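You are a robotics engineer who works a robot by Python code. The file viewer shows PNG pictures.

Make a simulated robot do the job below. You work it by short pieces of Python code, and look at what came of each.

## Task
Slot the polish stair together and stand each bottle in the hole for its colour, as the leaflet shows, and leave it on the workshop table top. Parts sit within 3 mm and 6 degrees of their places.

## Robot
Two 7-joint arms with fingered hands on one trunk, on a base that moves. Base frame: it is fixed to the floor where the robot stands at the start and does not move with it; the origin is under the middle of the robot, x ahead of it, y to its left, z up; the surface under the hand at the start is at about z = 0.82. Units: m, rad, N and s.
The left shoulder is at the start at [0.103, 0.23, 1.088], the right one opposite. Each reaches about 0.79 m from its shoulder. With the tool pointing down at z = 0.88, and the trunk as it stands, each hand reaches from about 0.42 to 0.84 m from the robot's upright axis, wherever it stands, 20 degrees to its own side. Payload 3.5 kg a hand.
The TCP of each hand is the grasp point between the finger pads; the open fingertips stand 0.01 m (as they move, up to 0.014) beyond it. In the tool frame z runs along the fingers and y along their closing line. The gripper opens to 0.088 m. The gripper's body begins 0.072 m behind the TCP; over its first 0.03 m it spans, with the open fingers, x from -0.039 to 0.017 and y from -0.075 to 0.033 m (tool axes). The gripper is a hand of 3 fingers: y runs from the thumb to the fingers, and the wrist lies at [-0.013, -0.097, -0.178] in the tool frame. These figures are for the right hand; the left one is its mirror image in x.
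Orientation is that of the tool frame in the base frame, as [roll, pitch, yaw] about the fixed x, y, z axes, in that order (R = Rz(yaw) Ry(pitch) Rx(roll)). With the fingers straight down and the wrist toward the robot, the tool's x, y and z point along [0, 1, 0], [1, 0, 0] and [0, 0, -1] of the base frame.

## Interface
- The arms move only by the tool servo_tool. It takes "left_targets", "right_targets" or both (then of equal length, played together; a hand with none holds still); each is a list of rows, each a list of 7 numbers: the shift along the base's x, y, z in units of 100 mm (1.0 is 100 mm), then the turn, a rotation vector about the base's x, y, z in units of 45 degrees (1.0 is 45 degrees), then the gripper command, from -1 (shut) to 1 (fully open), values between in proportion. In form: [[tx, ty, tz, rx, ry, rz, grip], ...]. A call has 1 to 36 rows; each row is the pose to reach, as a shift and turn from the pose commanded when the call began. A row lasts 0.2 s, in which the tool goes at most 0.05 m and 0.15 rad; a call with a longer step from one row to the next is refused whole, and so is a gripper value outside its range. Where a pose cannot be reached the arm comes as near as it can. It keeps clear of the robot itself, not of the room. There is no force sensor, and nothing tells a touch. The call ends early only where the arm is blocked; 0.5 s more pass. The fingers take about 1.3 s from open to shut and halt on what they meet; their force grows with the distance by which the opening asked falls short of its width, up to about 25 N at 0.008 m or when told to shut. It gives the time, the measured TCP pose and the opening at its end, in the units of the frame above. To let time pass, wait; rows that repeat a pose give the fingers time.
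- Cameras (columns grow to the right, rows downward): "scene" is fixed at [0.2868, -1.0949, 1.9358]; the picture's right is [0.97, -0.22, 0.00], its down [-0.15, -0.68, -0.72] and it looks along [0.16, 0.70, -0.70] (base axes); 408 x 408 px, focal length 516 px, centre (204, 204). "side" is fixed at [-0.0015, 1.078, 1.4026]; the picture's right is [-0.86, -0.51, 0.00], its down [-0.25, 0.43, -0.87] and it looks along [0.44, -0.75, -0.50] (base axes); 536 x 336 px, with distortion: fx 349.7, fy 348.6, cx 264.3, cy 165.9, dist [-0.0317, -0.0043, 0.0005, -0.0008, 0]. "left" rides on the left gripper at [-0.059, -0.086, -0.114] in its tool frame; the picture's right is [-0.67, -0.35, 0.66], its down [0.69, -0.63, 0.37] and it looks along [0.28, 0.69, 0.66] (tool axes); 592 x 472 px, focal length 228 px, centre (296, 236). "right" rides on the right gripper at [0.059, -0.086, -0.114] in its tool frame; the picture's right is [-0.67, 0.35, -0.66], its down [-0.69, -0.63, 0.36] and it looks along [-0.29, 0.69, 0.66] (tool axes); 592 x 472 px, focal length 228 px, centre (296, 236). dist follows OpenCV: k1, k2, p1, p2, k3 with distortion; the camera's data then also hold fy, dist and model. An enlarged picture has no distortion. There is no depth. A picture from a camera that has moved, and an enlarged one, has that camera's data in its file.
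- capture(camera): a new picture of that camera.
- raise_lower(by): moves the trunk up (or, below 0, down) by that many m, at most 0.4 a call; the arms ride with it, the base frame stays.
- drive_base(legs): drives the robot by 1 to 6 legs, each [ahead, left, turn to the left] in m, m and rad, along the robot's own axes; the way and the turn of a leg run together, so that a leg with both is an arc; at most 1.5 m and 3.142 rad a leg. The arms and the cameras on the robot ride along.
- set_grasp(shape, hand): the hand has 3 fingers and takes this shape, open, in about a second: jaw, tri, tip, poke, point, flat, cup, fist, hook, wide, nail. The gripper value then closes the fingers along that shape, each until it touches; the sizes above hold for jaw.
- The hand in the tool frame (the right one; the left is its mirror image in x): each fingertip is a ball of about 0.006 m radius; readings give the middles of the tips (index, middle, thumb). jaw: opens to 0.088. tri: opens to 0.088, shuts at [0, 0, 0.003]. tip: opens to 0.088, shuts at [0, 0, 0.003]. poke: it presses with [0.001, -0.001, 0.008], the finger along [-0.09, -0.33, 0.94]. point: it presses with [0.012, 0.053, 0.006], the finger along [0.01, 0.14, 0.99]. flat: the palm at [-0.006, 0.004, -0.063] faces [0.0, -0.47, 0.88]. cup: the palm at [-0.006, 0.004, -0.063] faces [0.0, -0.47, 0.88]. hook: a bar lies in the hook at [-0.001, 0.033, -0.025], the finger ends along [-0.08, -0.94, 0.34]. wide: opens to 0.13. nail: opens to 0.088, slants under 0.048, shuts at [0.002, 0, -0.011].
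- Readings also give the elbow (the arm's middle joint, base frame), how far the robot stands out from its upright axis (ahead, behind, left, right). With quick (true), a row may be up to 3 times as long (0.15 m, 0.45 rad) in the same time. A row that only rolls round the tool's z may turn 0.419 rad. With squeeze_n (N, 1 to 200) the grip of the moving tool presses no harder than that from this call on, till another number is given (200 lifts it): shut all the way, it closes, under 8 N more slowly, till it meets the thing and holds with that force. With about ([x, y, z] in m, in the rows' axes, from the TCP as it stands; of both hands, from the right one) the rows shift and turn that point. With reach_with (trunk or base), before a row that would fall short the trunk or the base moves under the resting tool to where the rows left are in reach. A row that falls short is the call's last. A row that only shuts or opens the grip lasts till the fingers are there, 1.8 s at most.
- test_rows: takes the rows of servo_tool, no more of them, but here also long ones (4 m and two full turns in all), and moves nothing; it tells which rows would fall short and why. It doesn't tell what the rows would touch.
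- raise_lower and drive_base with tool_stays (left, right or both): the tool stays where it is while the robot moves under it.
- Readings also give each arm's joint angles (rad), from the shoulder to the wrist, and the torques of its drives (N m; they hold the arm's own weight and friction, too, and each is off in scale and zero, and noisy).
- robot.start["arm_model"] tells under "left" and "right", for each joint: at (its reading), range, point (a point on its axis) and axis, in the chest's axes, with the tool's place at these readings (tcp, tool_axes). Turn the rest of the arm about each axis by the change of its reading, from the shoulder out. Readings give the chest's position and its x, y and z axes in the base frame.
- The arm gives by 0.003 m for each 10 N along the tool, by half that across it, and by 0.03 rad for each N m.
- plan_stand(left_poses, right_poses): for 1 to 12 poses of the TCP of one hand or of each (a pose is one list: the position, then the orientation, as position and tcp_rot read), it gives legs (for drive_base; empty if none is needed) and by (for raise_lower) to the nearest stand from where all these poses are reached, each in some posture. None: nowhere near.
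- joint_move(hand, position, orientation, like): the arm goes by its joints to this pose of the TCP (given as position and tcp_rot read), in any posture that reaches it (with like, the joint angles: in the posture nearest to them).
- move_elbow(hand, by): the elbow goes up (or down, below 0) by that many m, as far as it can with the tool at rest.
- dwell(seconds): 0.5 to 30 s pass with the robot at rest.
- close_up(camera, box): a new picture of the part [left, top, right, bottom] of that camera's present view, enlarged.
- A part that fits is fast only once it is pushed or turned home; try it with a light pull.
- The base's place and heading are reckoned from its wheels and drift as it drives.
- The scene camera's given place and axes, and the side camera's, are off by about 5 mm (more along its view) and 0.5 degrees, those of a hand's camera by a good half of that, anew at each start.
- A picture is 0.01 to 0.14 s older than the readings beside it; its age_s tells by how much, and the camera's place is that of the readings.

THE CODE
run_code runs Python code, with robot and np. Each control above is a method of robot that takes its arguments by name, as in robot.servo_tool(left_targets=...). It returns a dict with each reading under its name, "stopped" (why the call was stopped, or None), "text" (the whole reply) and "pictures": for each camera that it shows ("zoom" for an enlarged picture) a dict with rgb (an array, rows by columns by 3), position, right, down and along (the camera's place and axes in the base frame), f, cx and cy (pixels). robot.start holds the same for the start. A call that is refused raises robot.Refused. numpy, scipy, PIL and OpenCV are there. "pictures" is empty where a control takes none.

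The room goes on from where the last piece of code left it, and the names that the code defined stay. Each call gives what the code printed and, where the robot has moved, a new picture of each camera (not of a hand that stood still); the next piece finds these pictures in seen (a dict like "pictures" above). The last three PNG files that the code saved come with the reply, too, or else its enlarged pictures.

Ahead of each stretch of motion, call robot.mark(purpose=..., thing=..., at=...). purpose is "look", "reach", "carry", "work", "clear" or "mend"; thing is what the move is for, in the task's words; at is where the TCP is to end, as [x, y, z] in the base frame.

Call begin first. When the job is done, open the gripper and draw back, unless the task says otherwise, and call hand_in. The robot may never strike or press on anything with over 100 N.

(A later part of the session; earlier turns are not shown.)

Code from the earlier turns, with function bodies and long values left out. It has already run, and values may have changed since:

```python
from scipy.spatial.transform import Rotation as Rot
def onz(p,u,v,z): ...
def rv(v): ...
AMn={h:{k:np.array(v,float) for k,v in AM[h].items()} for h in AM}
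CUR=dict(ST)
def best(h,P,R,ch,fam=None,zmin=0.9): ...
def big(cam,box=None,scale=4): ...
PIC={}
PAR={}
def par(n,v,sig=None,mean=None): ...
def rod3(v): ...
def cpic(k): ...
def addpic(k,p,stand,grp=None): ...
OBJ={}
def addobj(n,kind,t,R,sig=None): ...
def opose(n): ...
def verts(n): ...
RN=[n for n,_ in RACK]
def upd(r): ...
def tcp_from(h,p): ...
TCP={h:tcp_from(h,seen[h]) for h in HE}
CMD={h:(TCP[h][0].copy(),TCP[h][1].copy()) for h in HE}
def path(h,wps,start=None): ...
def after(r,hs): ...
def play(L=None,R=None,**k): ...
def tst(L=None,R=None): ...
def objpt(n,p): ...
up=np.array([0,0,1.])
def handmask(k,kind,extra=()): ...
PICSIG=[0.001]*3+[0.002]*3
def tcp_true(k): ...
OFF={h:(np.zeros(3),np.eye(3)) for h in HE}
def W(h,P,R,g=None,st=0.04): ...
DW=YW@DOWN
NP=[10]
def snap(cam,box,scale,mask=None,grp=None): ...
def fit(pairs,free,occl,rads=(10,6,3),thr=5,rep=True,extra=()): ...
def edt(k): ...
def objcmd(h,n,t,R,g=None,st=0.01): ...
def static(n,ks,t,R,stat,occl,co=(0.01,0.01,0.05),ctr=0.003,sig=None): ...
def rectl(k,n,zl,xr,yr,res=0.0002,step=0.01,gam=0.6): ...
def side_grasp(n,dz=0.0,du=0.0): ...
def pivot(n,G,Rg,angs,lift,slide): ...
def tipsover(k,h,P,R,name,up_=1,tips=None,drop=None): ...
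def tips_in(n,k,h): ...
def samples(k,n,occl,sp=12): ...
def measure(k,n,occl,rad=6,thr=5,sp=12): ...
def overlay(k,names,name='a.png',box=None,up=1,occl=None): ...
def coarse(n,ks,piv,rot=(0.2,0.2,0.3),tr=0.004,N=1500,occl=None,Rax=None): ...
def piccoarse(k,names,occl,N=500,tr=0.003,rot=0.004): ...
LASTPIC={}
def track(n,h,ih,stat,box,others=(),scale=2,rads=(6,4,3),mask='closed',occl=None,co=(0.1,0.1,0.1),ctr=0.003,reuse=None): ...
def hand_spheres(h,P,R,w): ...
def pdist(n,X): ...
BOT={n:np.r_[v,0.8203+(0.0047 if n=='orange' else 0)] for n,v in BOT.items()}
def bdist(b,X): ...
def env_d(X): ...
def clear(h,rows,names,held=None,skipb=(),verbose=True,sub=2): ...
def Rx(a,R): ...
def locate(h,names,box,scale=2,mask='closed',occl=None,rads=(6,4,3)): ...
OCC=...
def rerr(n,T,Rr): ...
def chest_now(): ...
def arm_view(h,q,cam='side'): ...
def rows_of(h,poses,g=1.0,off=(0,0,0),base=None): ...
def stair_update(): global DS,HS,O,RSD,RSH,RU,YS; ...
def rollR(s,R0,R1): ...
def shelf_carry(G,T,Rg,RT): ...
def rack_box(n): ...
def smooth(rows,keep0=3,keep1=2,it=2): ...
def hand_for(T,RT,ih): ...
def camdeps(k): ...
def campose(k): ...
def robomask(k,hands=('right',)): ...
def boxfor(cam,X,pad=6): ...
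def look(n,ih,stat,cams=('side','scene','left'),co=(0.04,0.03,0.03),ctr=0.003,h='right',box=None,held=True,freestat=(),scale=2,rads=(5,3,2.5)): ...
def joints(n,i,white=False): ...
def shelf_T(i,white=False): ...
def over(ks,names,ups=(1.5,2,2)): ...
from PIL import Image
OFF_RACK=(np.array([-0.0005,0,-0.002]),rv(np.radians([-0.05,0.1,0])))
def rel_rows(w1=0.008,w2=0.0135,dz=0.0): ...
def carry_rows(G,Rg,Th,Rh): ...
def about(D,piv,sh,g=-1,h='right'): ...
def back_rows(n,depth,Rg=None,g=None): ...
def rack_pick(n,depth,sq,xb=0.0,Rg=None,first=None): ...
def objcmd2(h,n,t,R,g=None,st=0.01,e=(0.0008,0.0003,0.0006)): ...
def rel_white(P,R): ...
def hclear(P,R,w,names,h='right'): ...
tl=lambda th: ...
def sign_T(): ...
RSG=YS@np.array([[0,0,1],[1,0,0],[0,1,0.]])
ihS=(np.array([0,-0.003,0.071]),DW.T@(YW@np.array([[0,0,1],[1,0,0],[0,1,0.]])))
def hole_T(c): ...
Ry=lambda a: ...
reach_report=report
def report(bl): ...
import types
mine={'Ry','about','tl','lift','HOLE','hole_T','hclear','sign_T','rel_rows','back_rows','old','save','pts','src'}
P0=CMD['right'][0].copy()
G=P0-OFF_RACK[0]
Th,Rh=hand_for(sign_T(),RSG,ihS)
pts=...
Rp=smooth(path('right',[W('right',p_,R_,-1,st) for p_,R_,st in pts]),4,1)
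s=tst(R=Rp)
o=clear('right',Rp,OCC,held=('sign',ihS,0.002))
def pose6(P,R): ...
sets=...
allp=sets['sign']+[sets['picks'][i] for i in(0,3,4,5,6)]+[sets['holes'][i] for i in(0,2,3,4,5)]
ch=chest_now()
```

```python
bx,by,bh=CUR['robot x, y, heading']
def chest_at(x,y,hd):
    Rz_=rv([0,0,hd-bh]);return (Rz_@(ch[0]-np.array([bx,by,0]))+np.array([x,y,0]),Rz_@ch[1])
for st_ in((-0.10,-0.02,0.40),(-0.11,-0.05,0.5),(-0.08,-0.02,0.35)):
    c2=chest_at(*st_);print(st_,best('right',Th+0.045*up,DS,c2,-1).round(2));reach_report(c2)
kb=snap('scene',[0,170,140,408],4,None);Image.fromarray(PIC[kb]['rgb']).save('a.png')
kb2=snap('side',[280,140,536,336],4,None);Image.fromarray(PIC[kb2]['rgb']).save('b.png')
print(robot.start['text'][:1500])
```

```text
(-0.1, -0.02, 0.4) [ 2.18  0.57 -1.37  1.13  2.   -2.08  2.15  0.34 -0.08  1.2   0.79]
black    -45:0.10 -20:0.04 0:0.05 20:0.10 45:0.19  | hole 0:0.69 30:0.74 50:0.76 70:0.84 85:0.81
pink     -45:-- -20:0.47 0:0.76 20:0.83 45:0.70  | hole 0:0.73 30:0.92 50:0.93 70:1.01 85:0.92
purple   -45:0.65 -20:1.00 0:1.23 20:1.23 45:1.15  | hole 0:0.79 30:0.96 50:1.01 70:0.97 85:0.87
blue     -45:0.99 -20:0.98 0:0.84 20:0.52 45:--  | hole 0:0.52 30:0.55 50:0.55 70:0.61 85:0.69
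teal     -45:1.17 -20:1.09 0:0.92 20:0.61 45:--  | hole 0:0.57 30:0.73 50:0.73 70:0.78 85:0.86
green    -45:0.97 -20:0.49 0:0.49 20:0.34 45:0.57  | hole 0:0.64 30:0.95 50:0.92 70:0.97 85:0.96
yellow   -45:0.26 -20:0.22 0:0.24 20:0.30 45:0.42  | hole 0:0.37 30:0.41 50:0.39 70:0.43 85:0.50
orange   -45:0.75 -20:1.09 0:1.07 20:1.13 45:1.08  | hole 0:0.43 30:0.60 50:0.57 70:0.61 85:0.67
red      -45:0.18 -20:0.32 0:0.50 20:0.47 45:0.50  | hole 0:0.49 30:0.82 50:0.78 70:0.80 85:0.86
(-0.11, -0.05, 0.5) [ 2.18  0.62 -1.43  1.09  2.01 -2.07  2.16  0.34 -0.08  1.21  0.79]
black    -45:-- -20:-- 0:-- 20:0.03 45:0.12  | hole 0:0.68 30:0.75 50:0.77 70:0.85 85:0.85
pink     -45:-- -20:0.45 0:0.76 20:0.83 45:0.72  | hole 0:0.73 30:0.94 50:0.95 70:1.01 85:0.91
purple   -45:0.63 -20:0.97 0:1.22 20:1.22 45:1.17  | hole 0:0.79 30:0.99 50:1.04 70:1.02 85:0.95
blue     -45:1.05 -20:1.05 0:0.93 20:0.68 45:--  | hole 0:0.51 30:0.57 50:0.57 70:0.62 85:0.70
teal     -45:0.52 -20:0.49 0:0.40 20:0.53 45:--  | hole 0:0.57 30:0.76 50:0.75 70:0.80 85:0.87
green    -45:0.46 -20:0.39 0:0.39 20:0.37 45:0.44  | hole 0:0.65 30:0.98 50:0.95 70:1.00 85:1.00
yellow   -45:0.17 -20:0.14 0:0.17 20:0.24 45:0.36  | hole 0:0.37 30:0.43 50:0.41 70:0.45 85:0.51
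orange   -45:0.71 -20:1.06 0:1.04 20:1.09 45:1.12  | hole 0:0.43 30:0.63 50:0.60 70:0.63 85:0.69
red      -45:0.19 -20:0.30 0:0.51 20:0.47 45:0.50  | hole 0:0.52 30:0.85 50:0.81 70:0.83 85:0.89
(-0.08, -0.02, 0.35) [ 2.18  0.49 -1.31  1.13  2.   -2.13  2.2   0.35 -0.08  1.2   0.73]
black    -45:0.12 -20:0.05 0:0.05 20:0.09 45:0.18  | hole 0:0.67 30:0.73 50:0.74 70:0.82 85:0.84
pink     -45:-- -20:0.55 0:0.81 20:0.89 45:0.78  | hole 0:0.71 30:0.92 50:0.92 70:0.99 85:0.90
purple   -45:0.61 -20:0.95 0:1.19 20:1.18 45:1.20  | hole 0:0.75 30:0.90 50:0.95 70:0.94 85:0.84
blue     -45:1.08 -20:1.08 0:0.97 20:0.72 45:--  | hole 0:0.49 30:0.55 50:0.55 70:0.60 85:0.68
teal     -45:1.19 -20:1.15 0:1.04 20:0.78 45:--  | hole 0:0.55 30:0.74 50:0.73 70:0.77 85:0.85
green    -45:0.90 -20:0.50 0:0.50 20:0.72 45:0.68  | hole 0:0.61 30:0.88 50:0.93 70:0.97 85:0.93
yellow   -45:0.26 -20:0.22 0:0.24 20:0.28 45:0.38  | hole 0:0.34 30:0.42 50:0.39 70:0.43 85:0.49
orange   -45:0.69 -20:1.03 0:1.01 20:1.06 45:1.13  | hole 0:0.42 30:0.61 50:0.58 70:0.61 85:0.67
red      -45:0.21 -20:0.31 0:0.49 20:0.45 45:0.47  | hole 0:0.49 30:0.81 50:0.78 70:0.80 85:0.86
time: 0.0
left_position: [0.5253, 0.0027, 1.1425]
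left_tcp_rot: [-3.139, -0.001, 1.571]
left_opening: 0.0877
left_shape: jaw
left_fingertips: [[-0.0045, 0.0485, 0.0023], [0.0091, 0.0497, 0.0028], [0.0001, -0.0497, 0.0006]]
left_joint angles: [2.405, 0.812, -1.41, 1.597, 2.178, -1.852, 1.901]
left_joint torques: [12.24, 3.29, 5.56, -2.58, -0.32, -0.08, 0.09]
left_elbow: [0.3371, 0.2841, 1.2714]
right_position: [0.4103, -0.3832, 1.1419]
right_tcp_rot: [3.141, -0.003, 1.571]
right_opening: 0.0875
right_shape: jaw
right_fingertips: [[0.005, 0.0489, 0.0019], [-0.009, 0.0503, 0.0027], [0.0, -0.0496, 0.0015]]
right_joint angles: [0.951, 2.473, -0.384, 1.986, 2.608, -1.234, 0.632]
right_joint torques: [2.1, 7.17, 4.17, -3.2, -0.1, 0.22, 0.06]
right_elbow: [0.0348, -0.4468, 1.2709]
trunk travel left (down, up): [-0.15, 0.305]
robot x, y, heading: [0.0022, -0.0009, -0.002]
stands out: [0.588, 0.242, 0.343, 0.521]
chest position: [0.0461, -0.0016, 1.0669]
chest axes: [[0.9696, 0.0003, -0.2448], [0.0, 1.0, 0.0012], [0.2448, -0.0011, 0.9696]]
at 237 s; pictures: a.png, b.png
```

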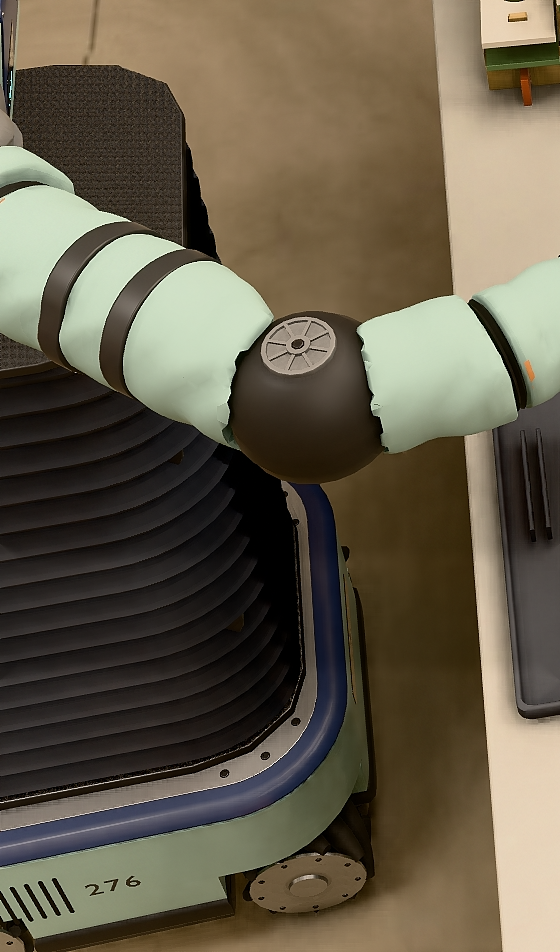

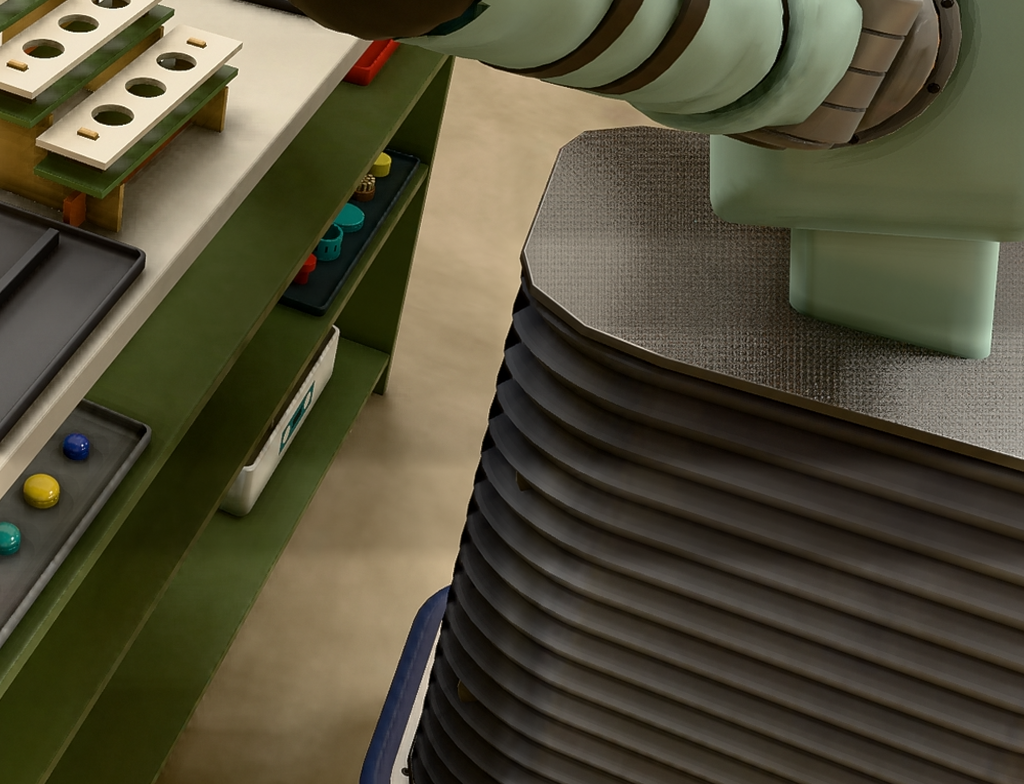

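```python
p=cpic(kb)
for (u_,v_,z_) in((378,865,0.05),(376,780,0.1),(366,600,0.1),(310,910,0.0),(346,700,0.25)): print(onz(p,u_,v_,z_)-np.array([bx,by,0]))
p=cpic(kb2);print('cabinet',onz(p,388,392,0.0),onz(p,160,780,0.06))
for st_ in((-0.06,0.04,0.2),(-0.07,0.05,0.25),(-0.05,0.06,0.17)):
    c2=chest_at(*st_);print(st_,best('right',Th+0.045*up,DS,c2,-1).round(2),best('right',BOT['black']+0.068*up,Ry(0),c2,-1).round(2));reach_report(c2)
print(AMn['right']['range'])
```

```text
[ 0.2191 -0.1777  0.05  ]
[ 0.2293 -0.1167  0.1   ]
[0.2337 0.0893 0.1   ]
[ 0.1455 -0.1828 -0.    ]
[ 0.2253 -0.1168  0.25  ]
cabinet [ 0.225  -0.6187  0.    ] [0.2623 0.174  0.06  ]
(-0.06, 0.04, 0.2) [ 2.24  0.5  -1.36  1.27  2.04 -2.04  2.19  0.35 -0.08  1.22  0.73] [ 1.16  2.37 -1.58  1.96  2.25 -0.38 -0.11  0.06 -0.43  1.22  0.19]
black    -45:0.25 -20:0.19 0:0.19 20:0.22 45:0.27  | hole 0:0.67 30:0.65 50:0.67 70:0.76 85:0.78
pink     -45:-- -20:0.72 0:0.91 20:0.96 45:0.83  | hole 0:0.70 30:0.82 50:0.83 70:0.91 85:0.84
purple   -45:0.62 -20:0.99 0:1.16 20:1.16 45:1.20  | hole 0:0.74 30:0.88 50:0.93 70:0.92 85:0.81
blue     -45:0.92 -20:0.90 0:0.72 20:-- 45:--  | hole 0:0.49 30:0.45 50:0.47 70:0.53 85:0.61
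teal     -45:1.07 -20:0.97 0:0.76 20:-- 45:--  | hole 0:0.54 30:0.63 50:0.63 70:0.68 85:0.76
green    -45:1.02 -20:1.06 0:1.17 20:1.01 45:0.77  | hole 0:0.58 30:0.83 50:0.81 70:0.86 85:0.90
yellow   -45:0.42 -20:0.38 0:0.40 20:0.36 45:0.39  | hole 0:0.31 30:0.31 50:0.30 70:0.34 85:0.41
orange   -45:0.77 -20:1.06 0:1.05 20:1.12 45:1.17  | hole 0:0.37 30:0.49 50:0.47 70:0.51 85:0.57
red      -45:0.21 -20:0.33 0:0.43 20:0.40 45:0.44  | hole 0:0.43 30:0.70 50:0.66 70:0.69 85:0.75
(-0.07, 0.05, 0.25) [ 2.18  0.6  -1.31  1.35  2.03 -2.11  2.23  0.36 -0.08  1.21  0.75] [ 1.04  2.4  -1.58  1.9   2.62 -0.34 -0.46  0.07 -0.41  1.23  0.17]
black    -45:0.20 -20:0.15 0:0.17 20:0.21 45:0.30  | hole 0:0.66 30:0.60 50:0.63 70:0.72 85:0.75
pink     -45:-- -20:0.82 0:0.98 20:1.02 45:0.89  | hole 0:0.69 30:0.76 50:0.78 70:0.86 85:0.82
purple   -45:0.62 -20:1.01 0:1.13 20:1.13 45:1.23  | hole 0:0.73 30:0.95 50:0.95 70:0.97 85:0.86
blue     -45:0.85 -20:0.81 0:0.59 20:-- 45:--  | hole 0:0.49 30:0.40 50:0.41 70:0.48 85:0.56
teal     -45:0.98 -20:0.87 0:0.61 20:-- 45:--  | hole 0:0.53 30:0.57 50:0.57 70:0.63 85:0.71
green    -45:1.07 -20:1.12 0:1.23 20:0.98 45:0.62  | hole 0:0.57 30:0.76 50:0.75 70:0.80 85:0.88
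yellow   -45:0.38 -20:0.36 0:0.37 20:0.40 45:0.29  | hole 0:0.31 30:0.25 50:0.25 70:0.29 85:0.36
orange   -45:0.79 -20:1.05 0:1.05 20:1.12 45:1.04  | hole 0:0.37 30:0.43 50:0.41 70:0.45 85:0.52
red      -45:0.19 -20:0.31 0:0.39 20:0.36 45:0.41  | hole 0:0.43 30:0.63 50:0.60 70:0.63 85:0.69
(-0.05, 0.06, 0.17) [ 2.24  0.53 -1.34  1.36  2.05 -2.05  2.22  0.35 -0.09  1.22  0.73] [ 1.16  2.35 -1.58  1.91  2.37 -0.41 -0.24  0.06 -0.42  1.21  0.21]
black    -45:0.26 -20:0.20 0:0.21 20:0.25 45:0.30  | hole 0:0.66 30:0.59 50:0.62 70:0.70 85:0.74
pink     -45:-- -20:0.84 0:0.98 20:1.04 45:0.92  | hole 0:0.67 30:0.75 50:0.77 70:0.85 85:0.84
purple   -45:0.60 -20:0.99 0:1.11 20:1.11 45:1.21  | hole 0:0.73 30:0.90 50:0.94 70:0.92 85:0.83
blue     -45:0.89 -20:0.86 0:0.65 20:-- 45:--  | hole 0:0.48 30:0.40 50:0.41 70:0.48 85:0.56
teal     -45:1.02 -20:0.91 0:0.66 20:-- 45:--  | hole 0:0.51 30:0.57 50:0.57 70:0.63 85:0.70
green    -45:1.04 -20:1.10 0:1.22 20:1.01 45:0.68  | hole 0:0.55 30:0.76 50:0.74 70:0.79 85:0.87
yellow   -45:0.44 -20:0.41 0:0.42 20:0.38 45:0.45  | hole 0:0.30 30:0.25 50:0.24 70:0.29 85:0.36
orange   -45:0.78 -20:1.03 0:1.03 20:1.10 45:1.16  | hole 0:0.35 30:0.43 50:0.41 70:0.45 85:0.51
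red      -45:0.21 -20:0.31 0:0.38 20:0.35 45:0.40  | hole 0:0.41 30:0.62 50:0.59 70:0.62 85:0.68
[[-1.1519  2.9671]
 [-0.4014  2.5656]
 [-2.5656  2.5656]
 [ 0.0349  2.5133]
 [-2.8623  2.8623]
 [-2.8623  2.8623]
 [-3.002   3.002 ]]
at 237 s; pictures: none, as the robot has not moved
```

```python
NEW=np.array([-0.07,0.03,0.17]);dth=NEW[2]-bh
def ride(P,R,a,b):
    Rz_=rv([0,0,b[2]-a[2]]);return Rz_@(P-np.array([a[0],a[1],0]))+np.array([b[0],b[1],0]),Rz_@R
Pa,Ra=ride(np.array([0.508,-0.06,1.09]),DS,NEW,(bx,by,bh));print(Pa)
pts=[(G+0.024*up,DW,0.009),(G+0.07*up,DW,0.025),(np.array([0.51,-0.225,1.025]),rv([0,0,-0.06])@DW,0.04),(Pa,Ra,0.035)]
Rp=smooth(path('right',[W('right',p_,R_,-1,st) for p_,R_,st in pts]),4,1)
print(len(Rp));s=tst(R=Rp);print(s);o=clear('right',Rp,OCC,held=('sign',ihS,0.002))
d=rv([0,0,-bh-dth/2])@np.array([NEW[0]-bx,NEW[1]-by,0]);leg=[float(d[0]),float(d[1]),float(dth)];print(leg,'left hand after',ride(*CMD['left'],(bx,by,bh),NEW)[0])
if 'every row' in s:
    robot.mark(purpose='carry',thing='sign',at=[float(x) for x in Th])
    r=play(R=Rp);print(r['right_fingertips'])
    old_b=CUR['robot x, y, heading'];err0={h:TCP[h][0]-CMD[h][0] for h in CMD}
    r=robot.drive_base(legs=[leg]);upd(r);new_b=r['robot x, y, heading'];print(old_b,new_b,r['stopped'])
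    for h in CMD: CMD[h]=ride(*CMD[h],old_b,new_b)
    after(r,['left','right']);print(err0)
```

```text
[ 0.4052 -0.1004  1.09  ]
14
every row is in reach
clear [(np.float64(6.0), 'table', 'load', 'row1', 's38')]
[0.07544848667810197, -0.059661762109279586, 0.164] left hand after [0.385  0.4065 1.21  ]
right tcp [ 0.405  -0.0994  1.0881] err mm [0.3 1.  0.1] deg [-0.32  0.22 -0.02] open 0.0008 q [ 2.05  1.22 -1.22  1.84  2.05 -2.01  1.97]
t 240.5 chest [-0.1057, 0.0849, 1.068] right joints allow a turn about the tool's z of: [1.222, -1.92]
[[0.0049, 0.0038, 0.0038], [-0.0105, 0.0056, 0.0031], [-0.0008, -0.0093, 0.001]]
[-0.1504, 0.0828, 0.006] [-0.0673, 0.0362, 0.166] None
left tcp [0.386  0.4064 1.2114] err mm [-3.3 -4.5  1.4] deg [ 0.07 -0.08  0.42] open 0.0825 q [ 1.96  1.47 -0.81  1.54  2.48 -2.05  0.91]
right tcp [ 0.5073 -0.0603  1.0901] err mm [-2.5 -4.2  2.1] deg [-0.29  0.16  0.3 ] open 0.0008 q [ 2.05  1.22 -1.22  1.85  2.05 -2.01  1.97]
t 242.2 chest [-0.0251, 0.0407, 1.0674]
{'left': array([ 0.0011, -0.0018,  0.0016]), 'right': array([0.0003, 0.001 , 0.0001])}
at 242 s; pictures: scene, right, left, side
```

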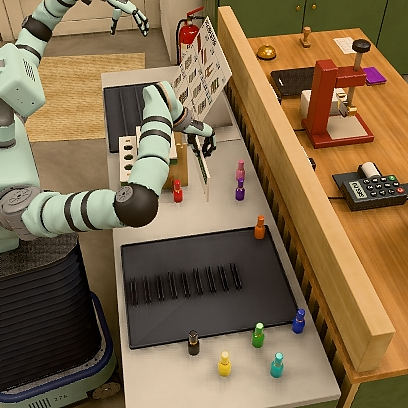

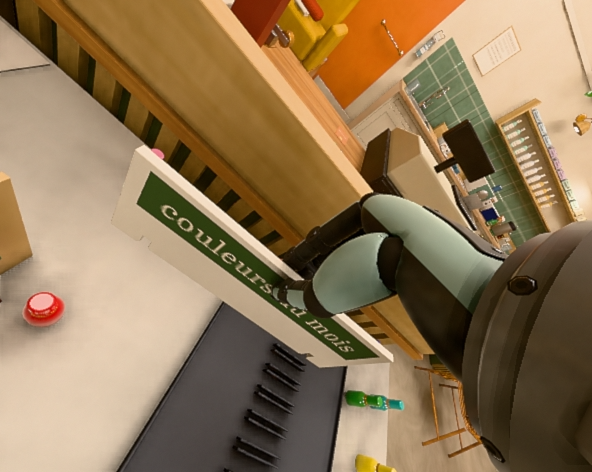

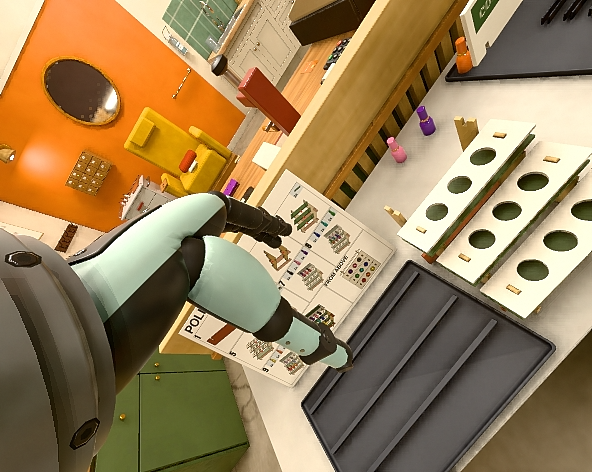

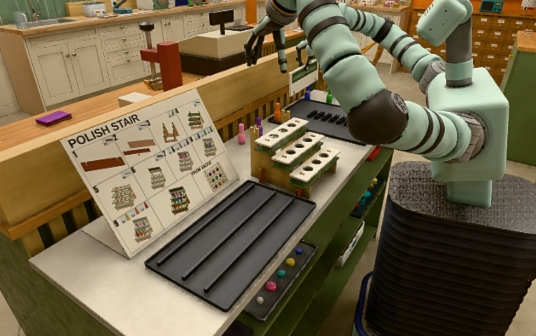

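```python
for h in CMD:
    Rz_=rv([0,0,np.radians(0.35)]);CMD[h]=(TCP[h][0]-err0[h],Rz_@CMD[h][1])
X=np.vstack([verts(n) for n in OCC]);kl=snap('left',boxfor('left',X,8),3,'open');robomask(kl,['right'])
print('old left pic',(PAR['pic_'+LASTPIC['left']]*1000).round(1),PICSIG)
piccoarse(kl,OCC,OCC,tr=0.006,rot=0.008,N=1200);bl,C=fit([(kl,s_) for s_ in OCC],['pic_'+kl],OCC,(6,4,3));print((PAR['pic_'+kl]*1000).round(1),tcp_true(kl)[0]-TCP['left'][0]);overlay(kl,OCC,'a.png',up=1.5)
pts=[(np.array([0.501,0.05,1.095]),DS,0.04),(np.array([0.497,0.16,1.092]),DS,0.035),(Th+0.042*up,DS,0.02)]
Rp=smooth(path('right',[W('right',p_,R_,-1,st) for p_,R_,st in pts]),1,1)
print(len(Rp));s=tst(R=Rp);print(s);o=clear('right',Rp,OCC,held=('sign',ihS,0.002))
X,rr=hand_spheres('right',Th+0.042*up,DS,0.006);XL,rl=hand_spheres('left',*CMD['left'],0.088)
print('hands gap',(np.linalg.norm(X[:,None]-XL[None],axis=2)-rr[:,None]-rl[None]).min())
```

```text
old left pic [-0.4 -0.4  0.4  1.2 -0.8  0.6] [0.001, 0.001, 0.001, 0.002, 0.002, 0.002]
('le278', 'SR') 44 med 0.40 inl 0.89 | ('le278', 'SL') 41 med 0.38 inl 0.93 | ('le278', 'R2') 31 med 0.24 inl 0.94 | ('le278', 'G3') 78 med 0.19 inl 0.91 | ('le278', 'G2') 81 med 0.14 inl 0.96 | ('le278', 'G1') 69 med 0.66 inl 0.71 | ('le278', 'W3') 215 med 0.12 inl 0.98 | ('le278', 'W2') 218 med 0.15 inl 0.99 | ('le278', 'W1') 182 med 0.24 inl 0.97
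[ 2.6 -1.8 -0.1 -1.2  1.5 -1.7] [ 0.0025 -0.0021 -0.0003]
10
every row is in reach
clear [(np.float64(16.0), 'SL', 'load', 'row10', 's36'), (np.float64(16.0), 'SR', 'load', 'row10', 's1')]
hands gap 0.09299986571830093
at 242 s; pictures: scene, side, a.png
```

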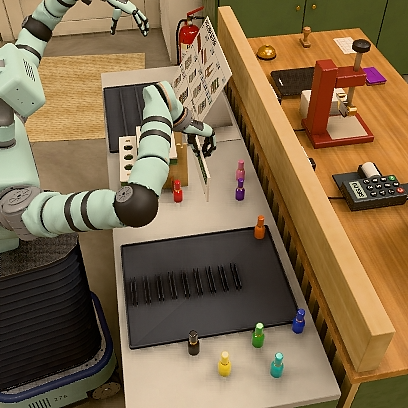

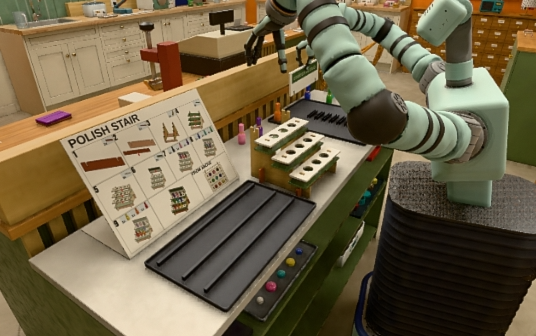

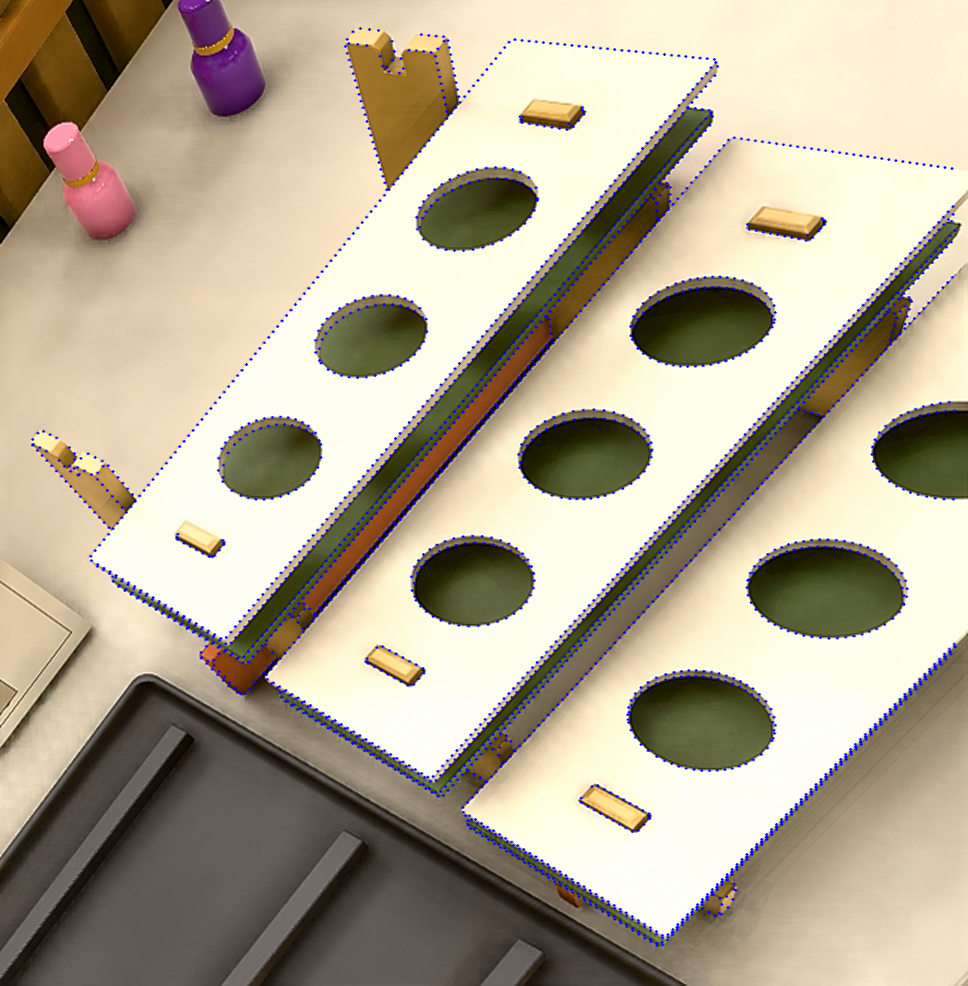

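```python
par('stand2',np.array([0.0022,-0.0009,-0.002]),[0.002,0.002,0.003]);STAND=2
def snap(cam,box,scale,mask=None,grp=None):
    NP[0]+=1;k=cam[:2]+str(NP[0]);addpic(k,big(cam,box,scale),STAND,grp)
    if mask: handmask(k,mask)
    return k
def tcp_true(k):
    p=PIC[k];P,R=tcp_from(p['cam'],p);e=PAR['pic_'+p['grp']];P=P+e[:3]+np.cross(e[3:],P-p['position']);R=rod3(e[3:])@R
    s=PAR['stand%d'%p['stand']];Rz=rod3(np.array([0,0,s[2]]));return Rz@P+np.array([s[0],s[1],0]),Rz@R
def off_at(P,h='right'):
    s=PAR['stand%d'%STAND];d=rod3(np.array([0,0,s[2]]))@P+np.array([s[0],s[1],0])-P
    return (np.array([-0.0002,0,-0.0014])-d,rv(np.radians([-0.05,0.1,0])))
OFF['right']=off_at(Th);print(OFF['right'][0]);LASTPIC.clear()
Rp=smooth(path('right',[W('right',p_,R_,-1,st) for p_,R_,st in pts]),1,1)
r=play(R=Rp);print(r['right_fingertips'])
addobj('SG','sign',sign_T(),RSG);OBJ['SG']['Rref']=RSG
def sjoints():
    out=[]
    for s_,nm in((1,'SL'),(-1,'SR')):
        ts,Rs=opose(nm);q=Rs.T@(objpt('SG',[s_*0.085,0,0])-ts);out.append([(q[0]-0.195)*1000,-q[2]*1000,(q[1]-0.146)*1000]);print('  %s du %.2f dv %.2f above seat %.2f'%(nm,*out[-1]))
    print('  rot',np.degrees(YS.T@Rot.from_matrix(opose('SG')[1]@RSG.T).as_rotvec()).round(2));return np.array(out)
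k,ks,ih=look('SG',ihS,OCC,co=(0.1,0.1,0.1),ctr=0.004,box=[0,60,400,472]);J=sjoints()
overlay(k,['SG']+OCC,'a.png',up=1.3);overlay(ks[0],['SG']+OCC,'b.png',up=1.6);overlay(ks[2],['SG']+OCC,'c.png',up=1.3)
```

```text
[-0.0028  0.0019 -0.0014]
right tcp [0.4946 0.1983 1.0764] err mm [ 1.  -2.1 -1.4] deg [-0.37  0.17 -0.12] open 0.0008 q [ 2.25  0.41 -1.34  1.16  2.01 -2.02  2.12]
t 245.2 chest [-0.025, 0.0408, 1.0659] right joints allow a turn about the tool's z of: [0.349, -2.094]
[[0.0073, 0.0037, 0.0033], [-0.0088, 0.0067, 0.0035], [-0.0008, -0.0093, 0.001]]
coarse [-0.4  4.7 -0. ] [1.6 3.5 7.8] 0.45
ri:SG 106 0.17 0.93; ri:SR 36 0.45 0.92; ri:SL 16 0.54 0.94; si:SG 49 0.27 0.98; si:SR 51 0.16 0.96; si:SL 81 0.13 0.98; sc:SG 65 0.62 0.83; sc:SR 62 0.44 0.89; sc:SL 27 0.38 0.89; le:SG 74 0.19 0.99; le:SR 40 0.58 0.90; le:SL 30 0.47 0.93;
inhand [ 4.9 -8.8 69.8] [ 3.44  2.5  -8.67] pic [-1.7  2.9  0.5  1.2  1.3  2. ] sd [0.08 0.13 0.15]
  SL du -19.51 dv 4.60 above seat 44.50
  SR du 5.51 dv 6.89 above seat 36.88
  rot [2.3  3.62 8.54]
at 245 s; pictures: scene, right, side, a.png, b.png, c.png
```

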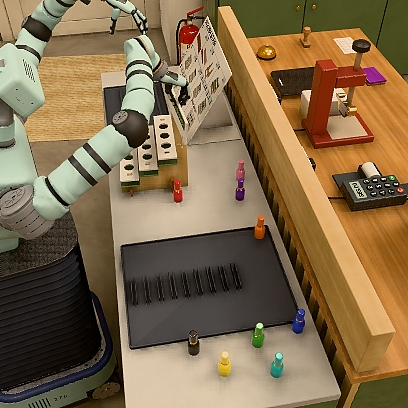

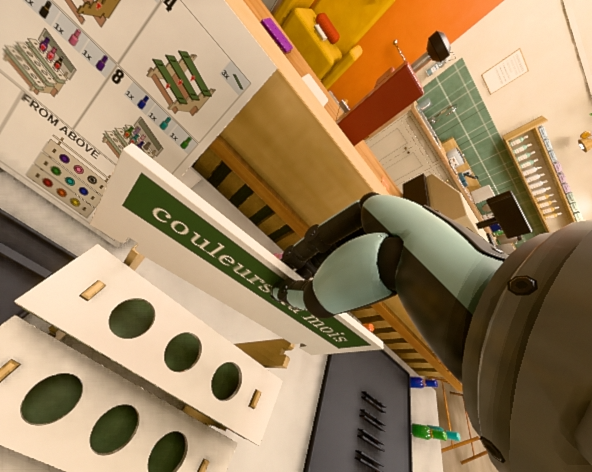

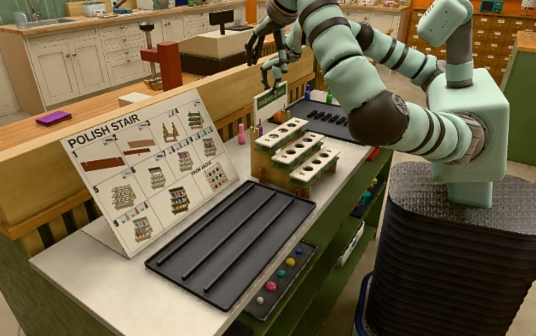

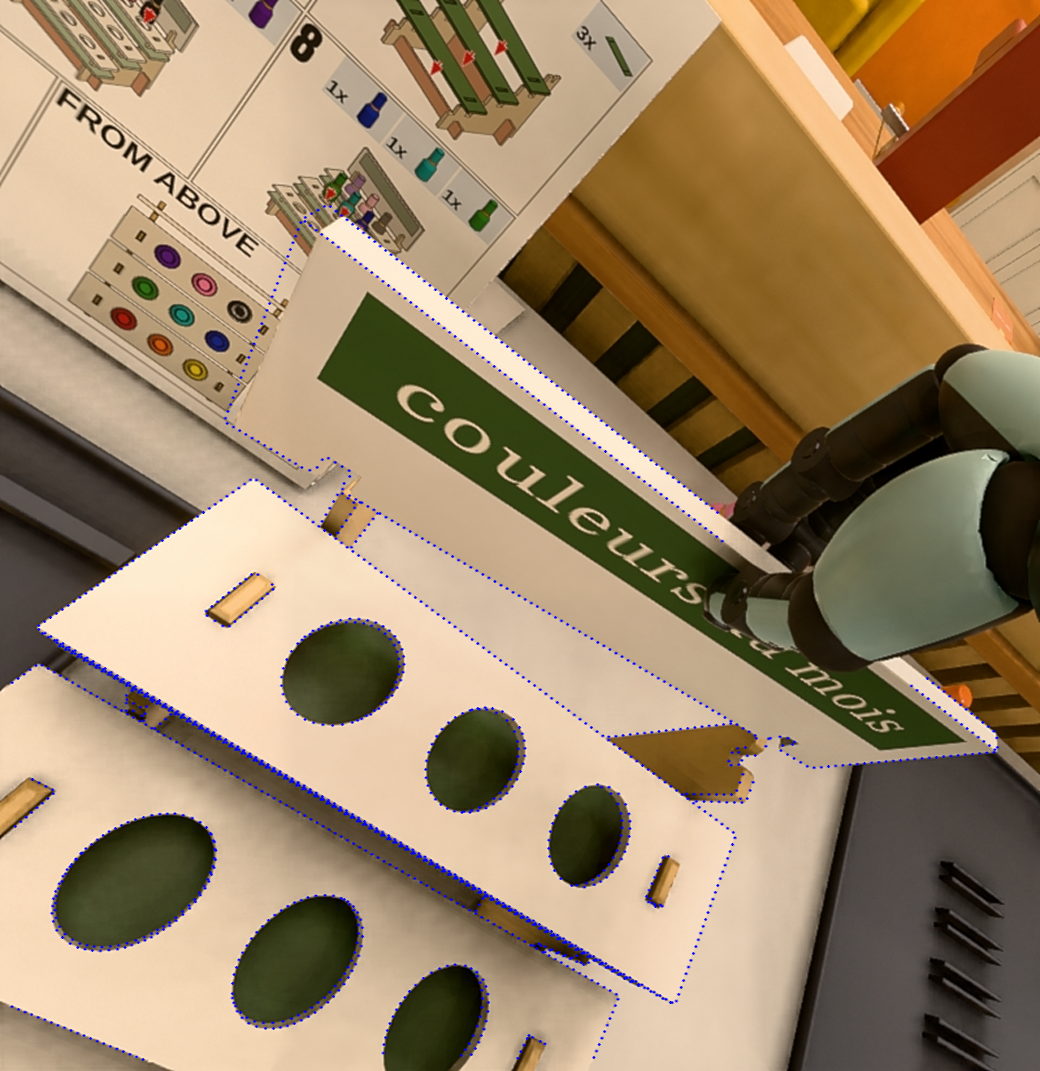

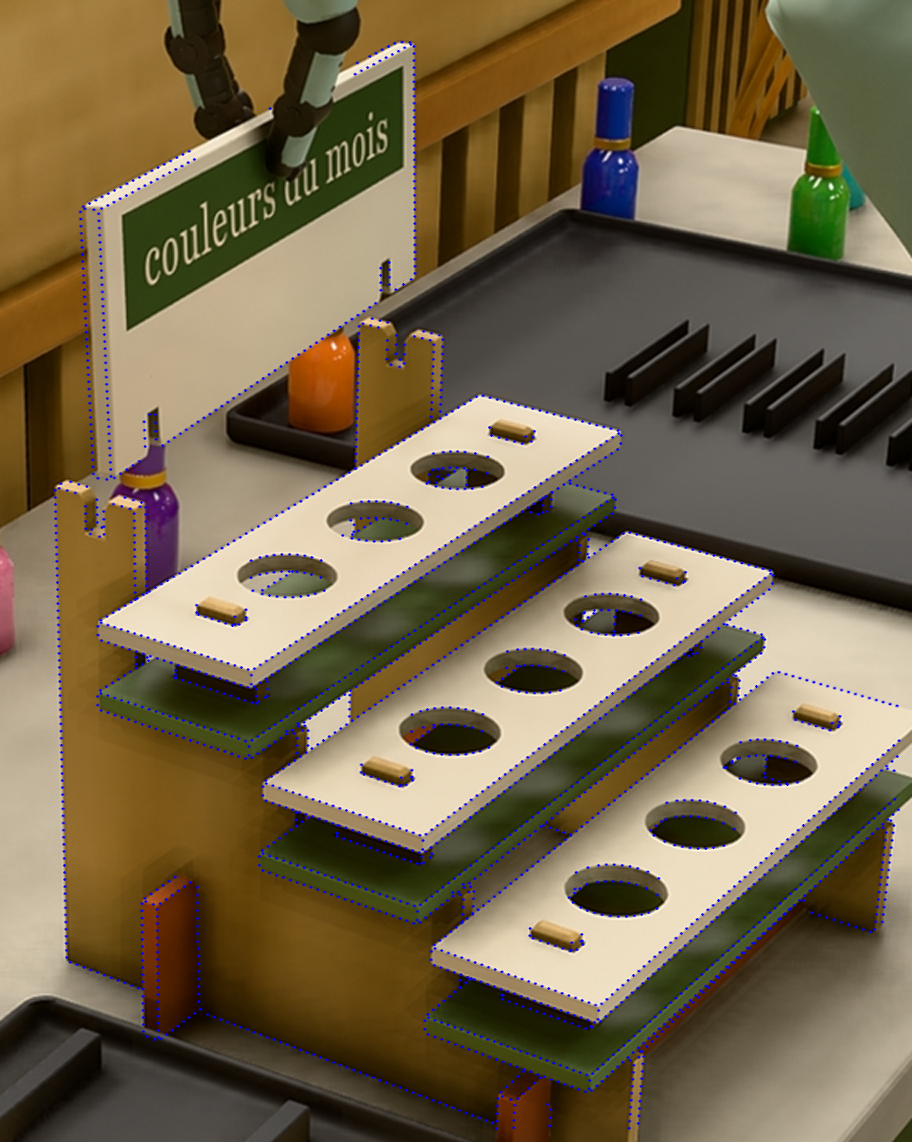

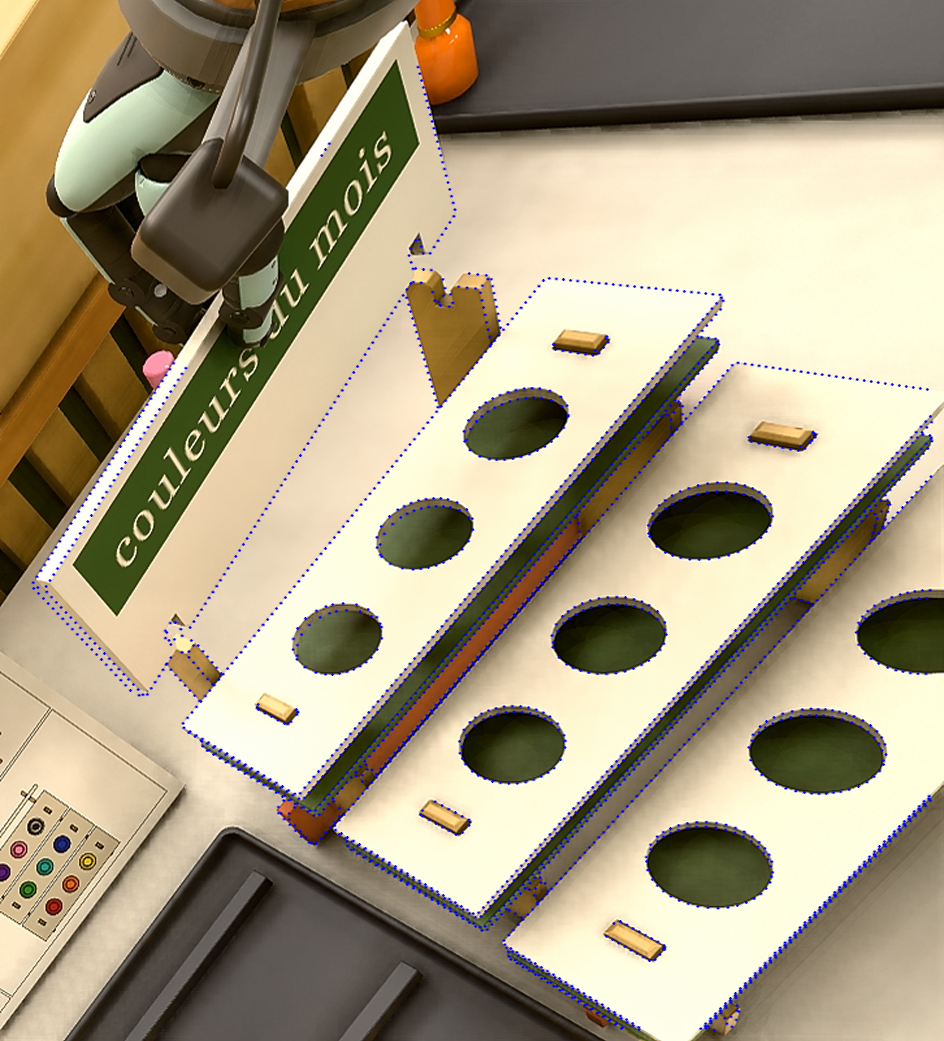

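```python
ih2=(ih[0]+np.array([-0.0045,0,0]),ih[1])
k,ks,ih=look('SG',ih2,OCC,co=(0.03,0.03,0.03),ctr=0.002,box=[0,60,400,472],rads=(6,4,3,2.5));J=sjoints()
overlay(k,['SG']+OCC,'a.png',up=1.3);overlay(ks[0],['SG']+OCC,'b.png',up=1.6);overlay(ks[1],['SG']+OCC,'c.png',up=1.6)
```

```text
coarse [ 0.8  1.8 -0.5] [0.4 0.  0.2] 0.21
ri:SG 113 0.26 0.96; ri:SR 36 0.53 0.92; ri:SL 17 0.47 0.94; si:SG 81 0.11 1.00; si:SR 51 0.13 0.96; si:SL 81 0.17 0.99; sc:SG 68 0.07 0.99; sc:SR 63 0.44 0.90; sc:SL 27 0.40 0.89; le:SG 88 0.27 0.99; le:SR 40 0.57 0.90; le:SL 30 0.45 0.93;
inhand [ 2.8 -8.2 70.5] [ 3.56  2.97 -8.98] pic [-1.8  3.1  0.5  0.4  0.9  2.2] sd [0.07 0.1  0.12]
  SL du -19.37 dv 2.50 above seat 44.51
  SR du 6.56 dv 4.98 above seat 35.61
  rot [2.72 3.71 8.87]
at 245 s; pictures: a.png, b.png, c.png
```

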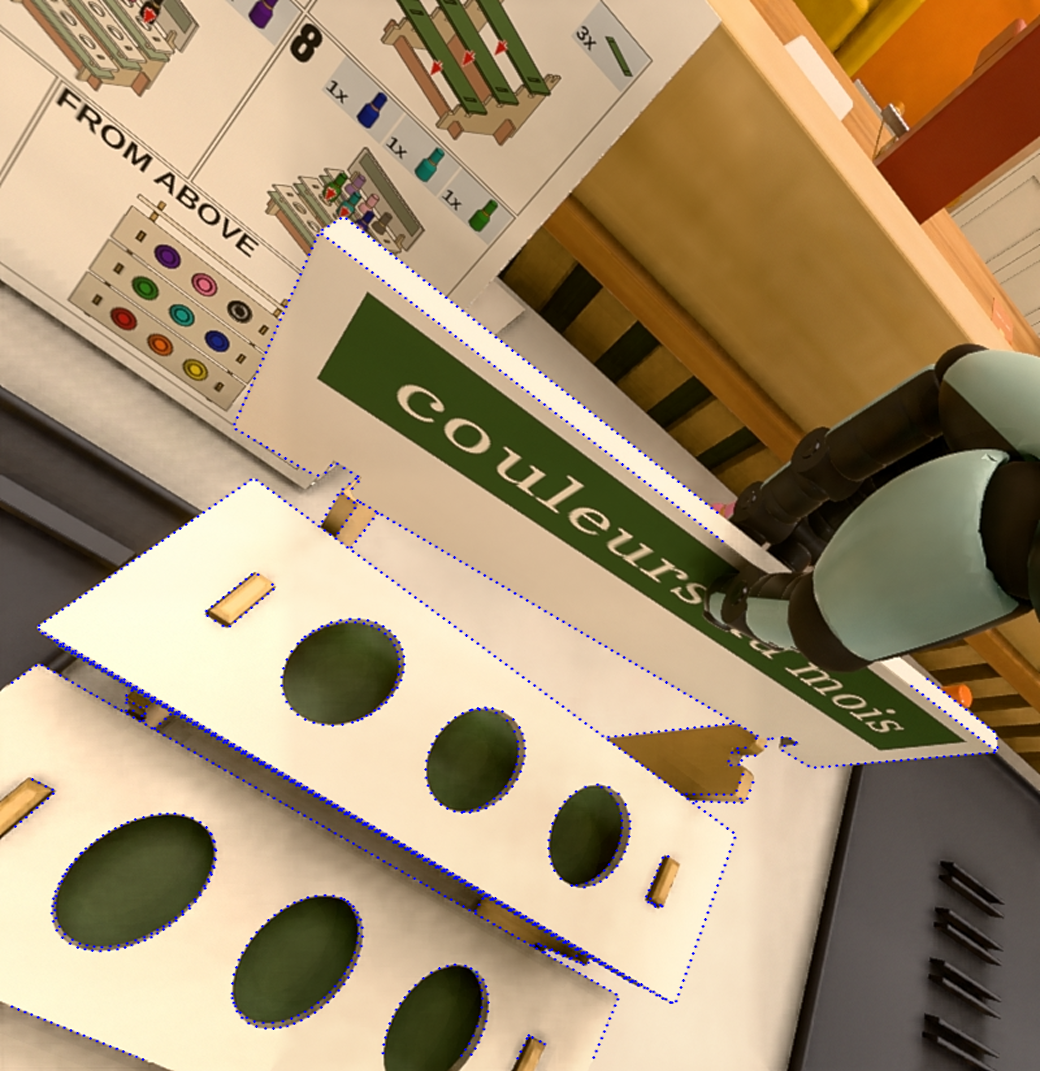

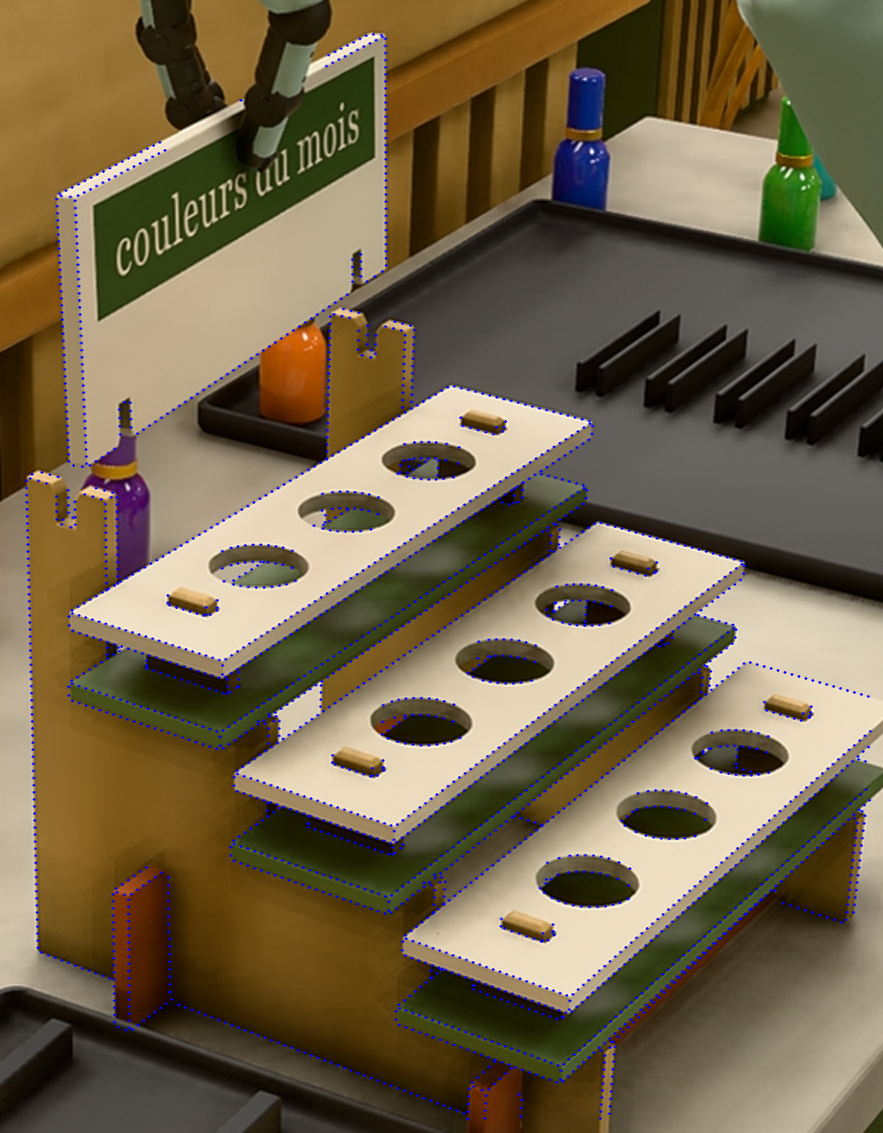

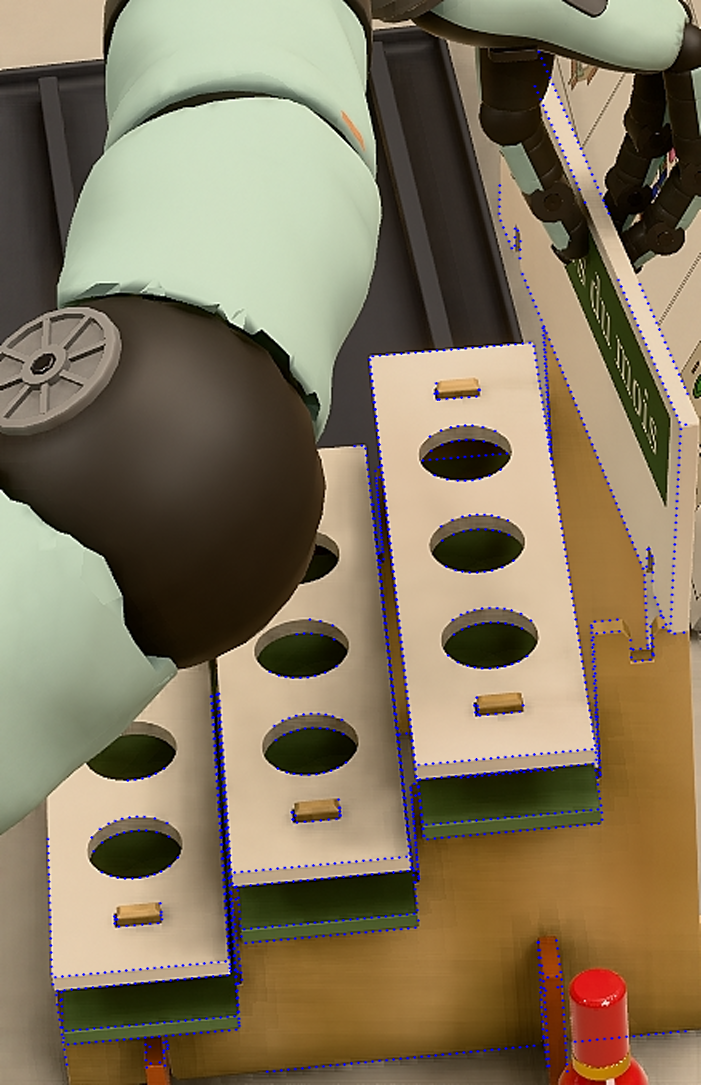

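```python
Rp=path('right',[objcmd2('right','SG',sign_T()+0.034*up,RSG,-1,0.006),objcmd2('right','SG',sign_T()+0.030*up,RSG,-1,0.004)])
s=tst(R=Rp);print(len(Rp),s);print(tst(R=[objcmd('right','SG',sign_T(),RSG,-1)[:3]]))
if 'every row' in s:
    r=play(R=Rp);print(r['right_fingertips'])
    k,ks,ih=look('SG',ih,OCC,co=(0.05,0.05,0.08),ctr=0.002,box=[0,60,400,472],rads=(6,4,3,2.5));J=sjoints()
```

```text
6 every row is in reach
every row is in reach
right tcp [0.4955 0.1967 1.0643] err mm [ 0.5 -0.  -2. ] deg [-0.39  0.09 -0.05] open 0.0009 q [ 2.29  0.35 -1.45  1.12  2.06 -2.11  2.31]
t 246.8 chest [-0.025, 0.0408, 1.0659] right joints allow a turn about the tool's z of: [0.175, -2.269]
[[0.0073, 0.0037, 0.0033], [-0.0091, 0.0064, 0.0029], [-0.0008, -0.0093, 0.001]]
coarse [-0.3 -0.2  0.2] [-0.5 -0.2 -1.3] 0.22
ri:SG 114 0.13 0.99; ri:SR 35 0.55 0.91; ri:SL 33 0.27 0.85; si:SG 95 0.14 0.99; si:SR 49 0.16 0.96; si:SL 77 0.16 0.99; sc:SG 77 0.38 0.90; sc:SR 62 0.47 0.89; sc:SL 46 0.44 0.78; le:SG 66 0.20 1.00; le:SR 35 0.55 0.89; le:SL 36 0.40 0.92;
inhand [ 2.4 -8.  70.6] [ 3.35  2.38 -7.6 ] pic [-2.4  1.3  1.6 -0.3  0.1 -0.9] sd [0.07 0.09 0.1 ]
  SL du 1.41 dv -3.29 above seat 27.69
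  SR du -3.00 dv -2.94 above seat 29.55
  rot [-0.65 -0.38 -1.48]
at 247 s; pictures: scene, right, side, 1472_zoom.png, 1473_zoom.png, 1474_zoom.png
```

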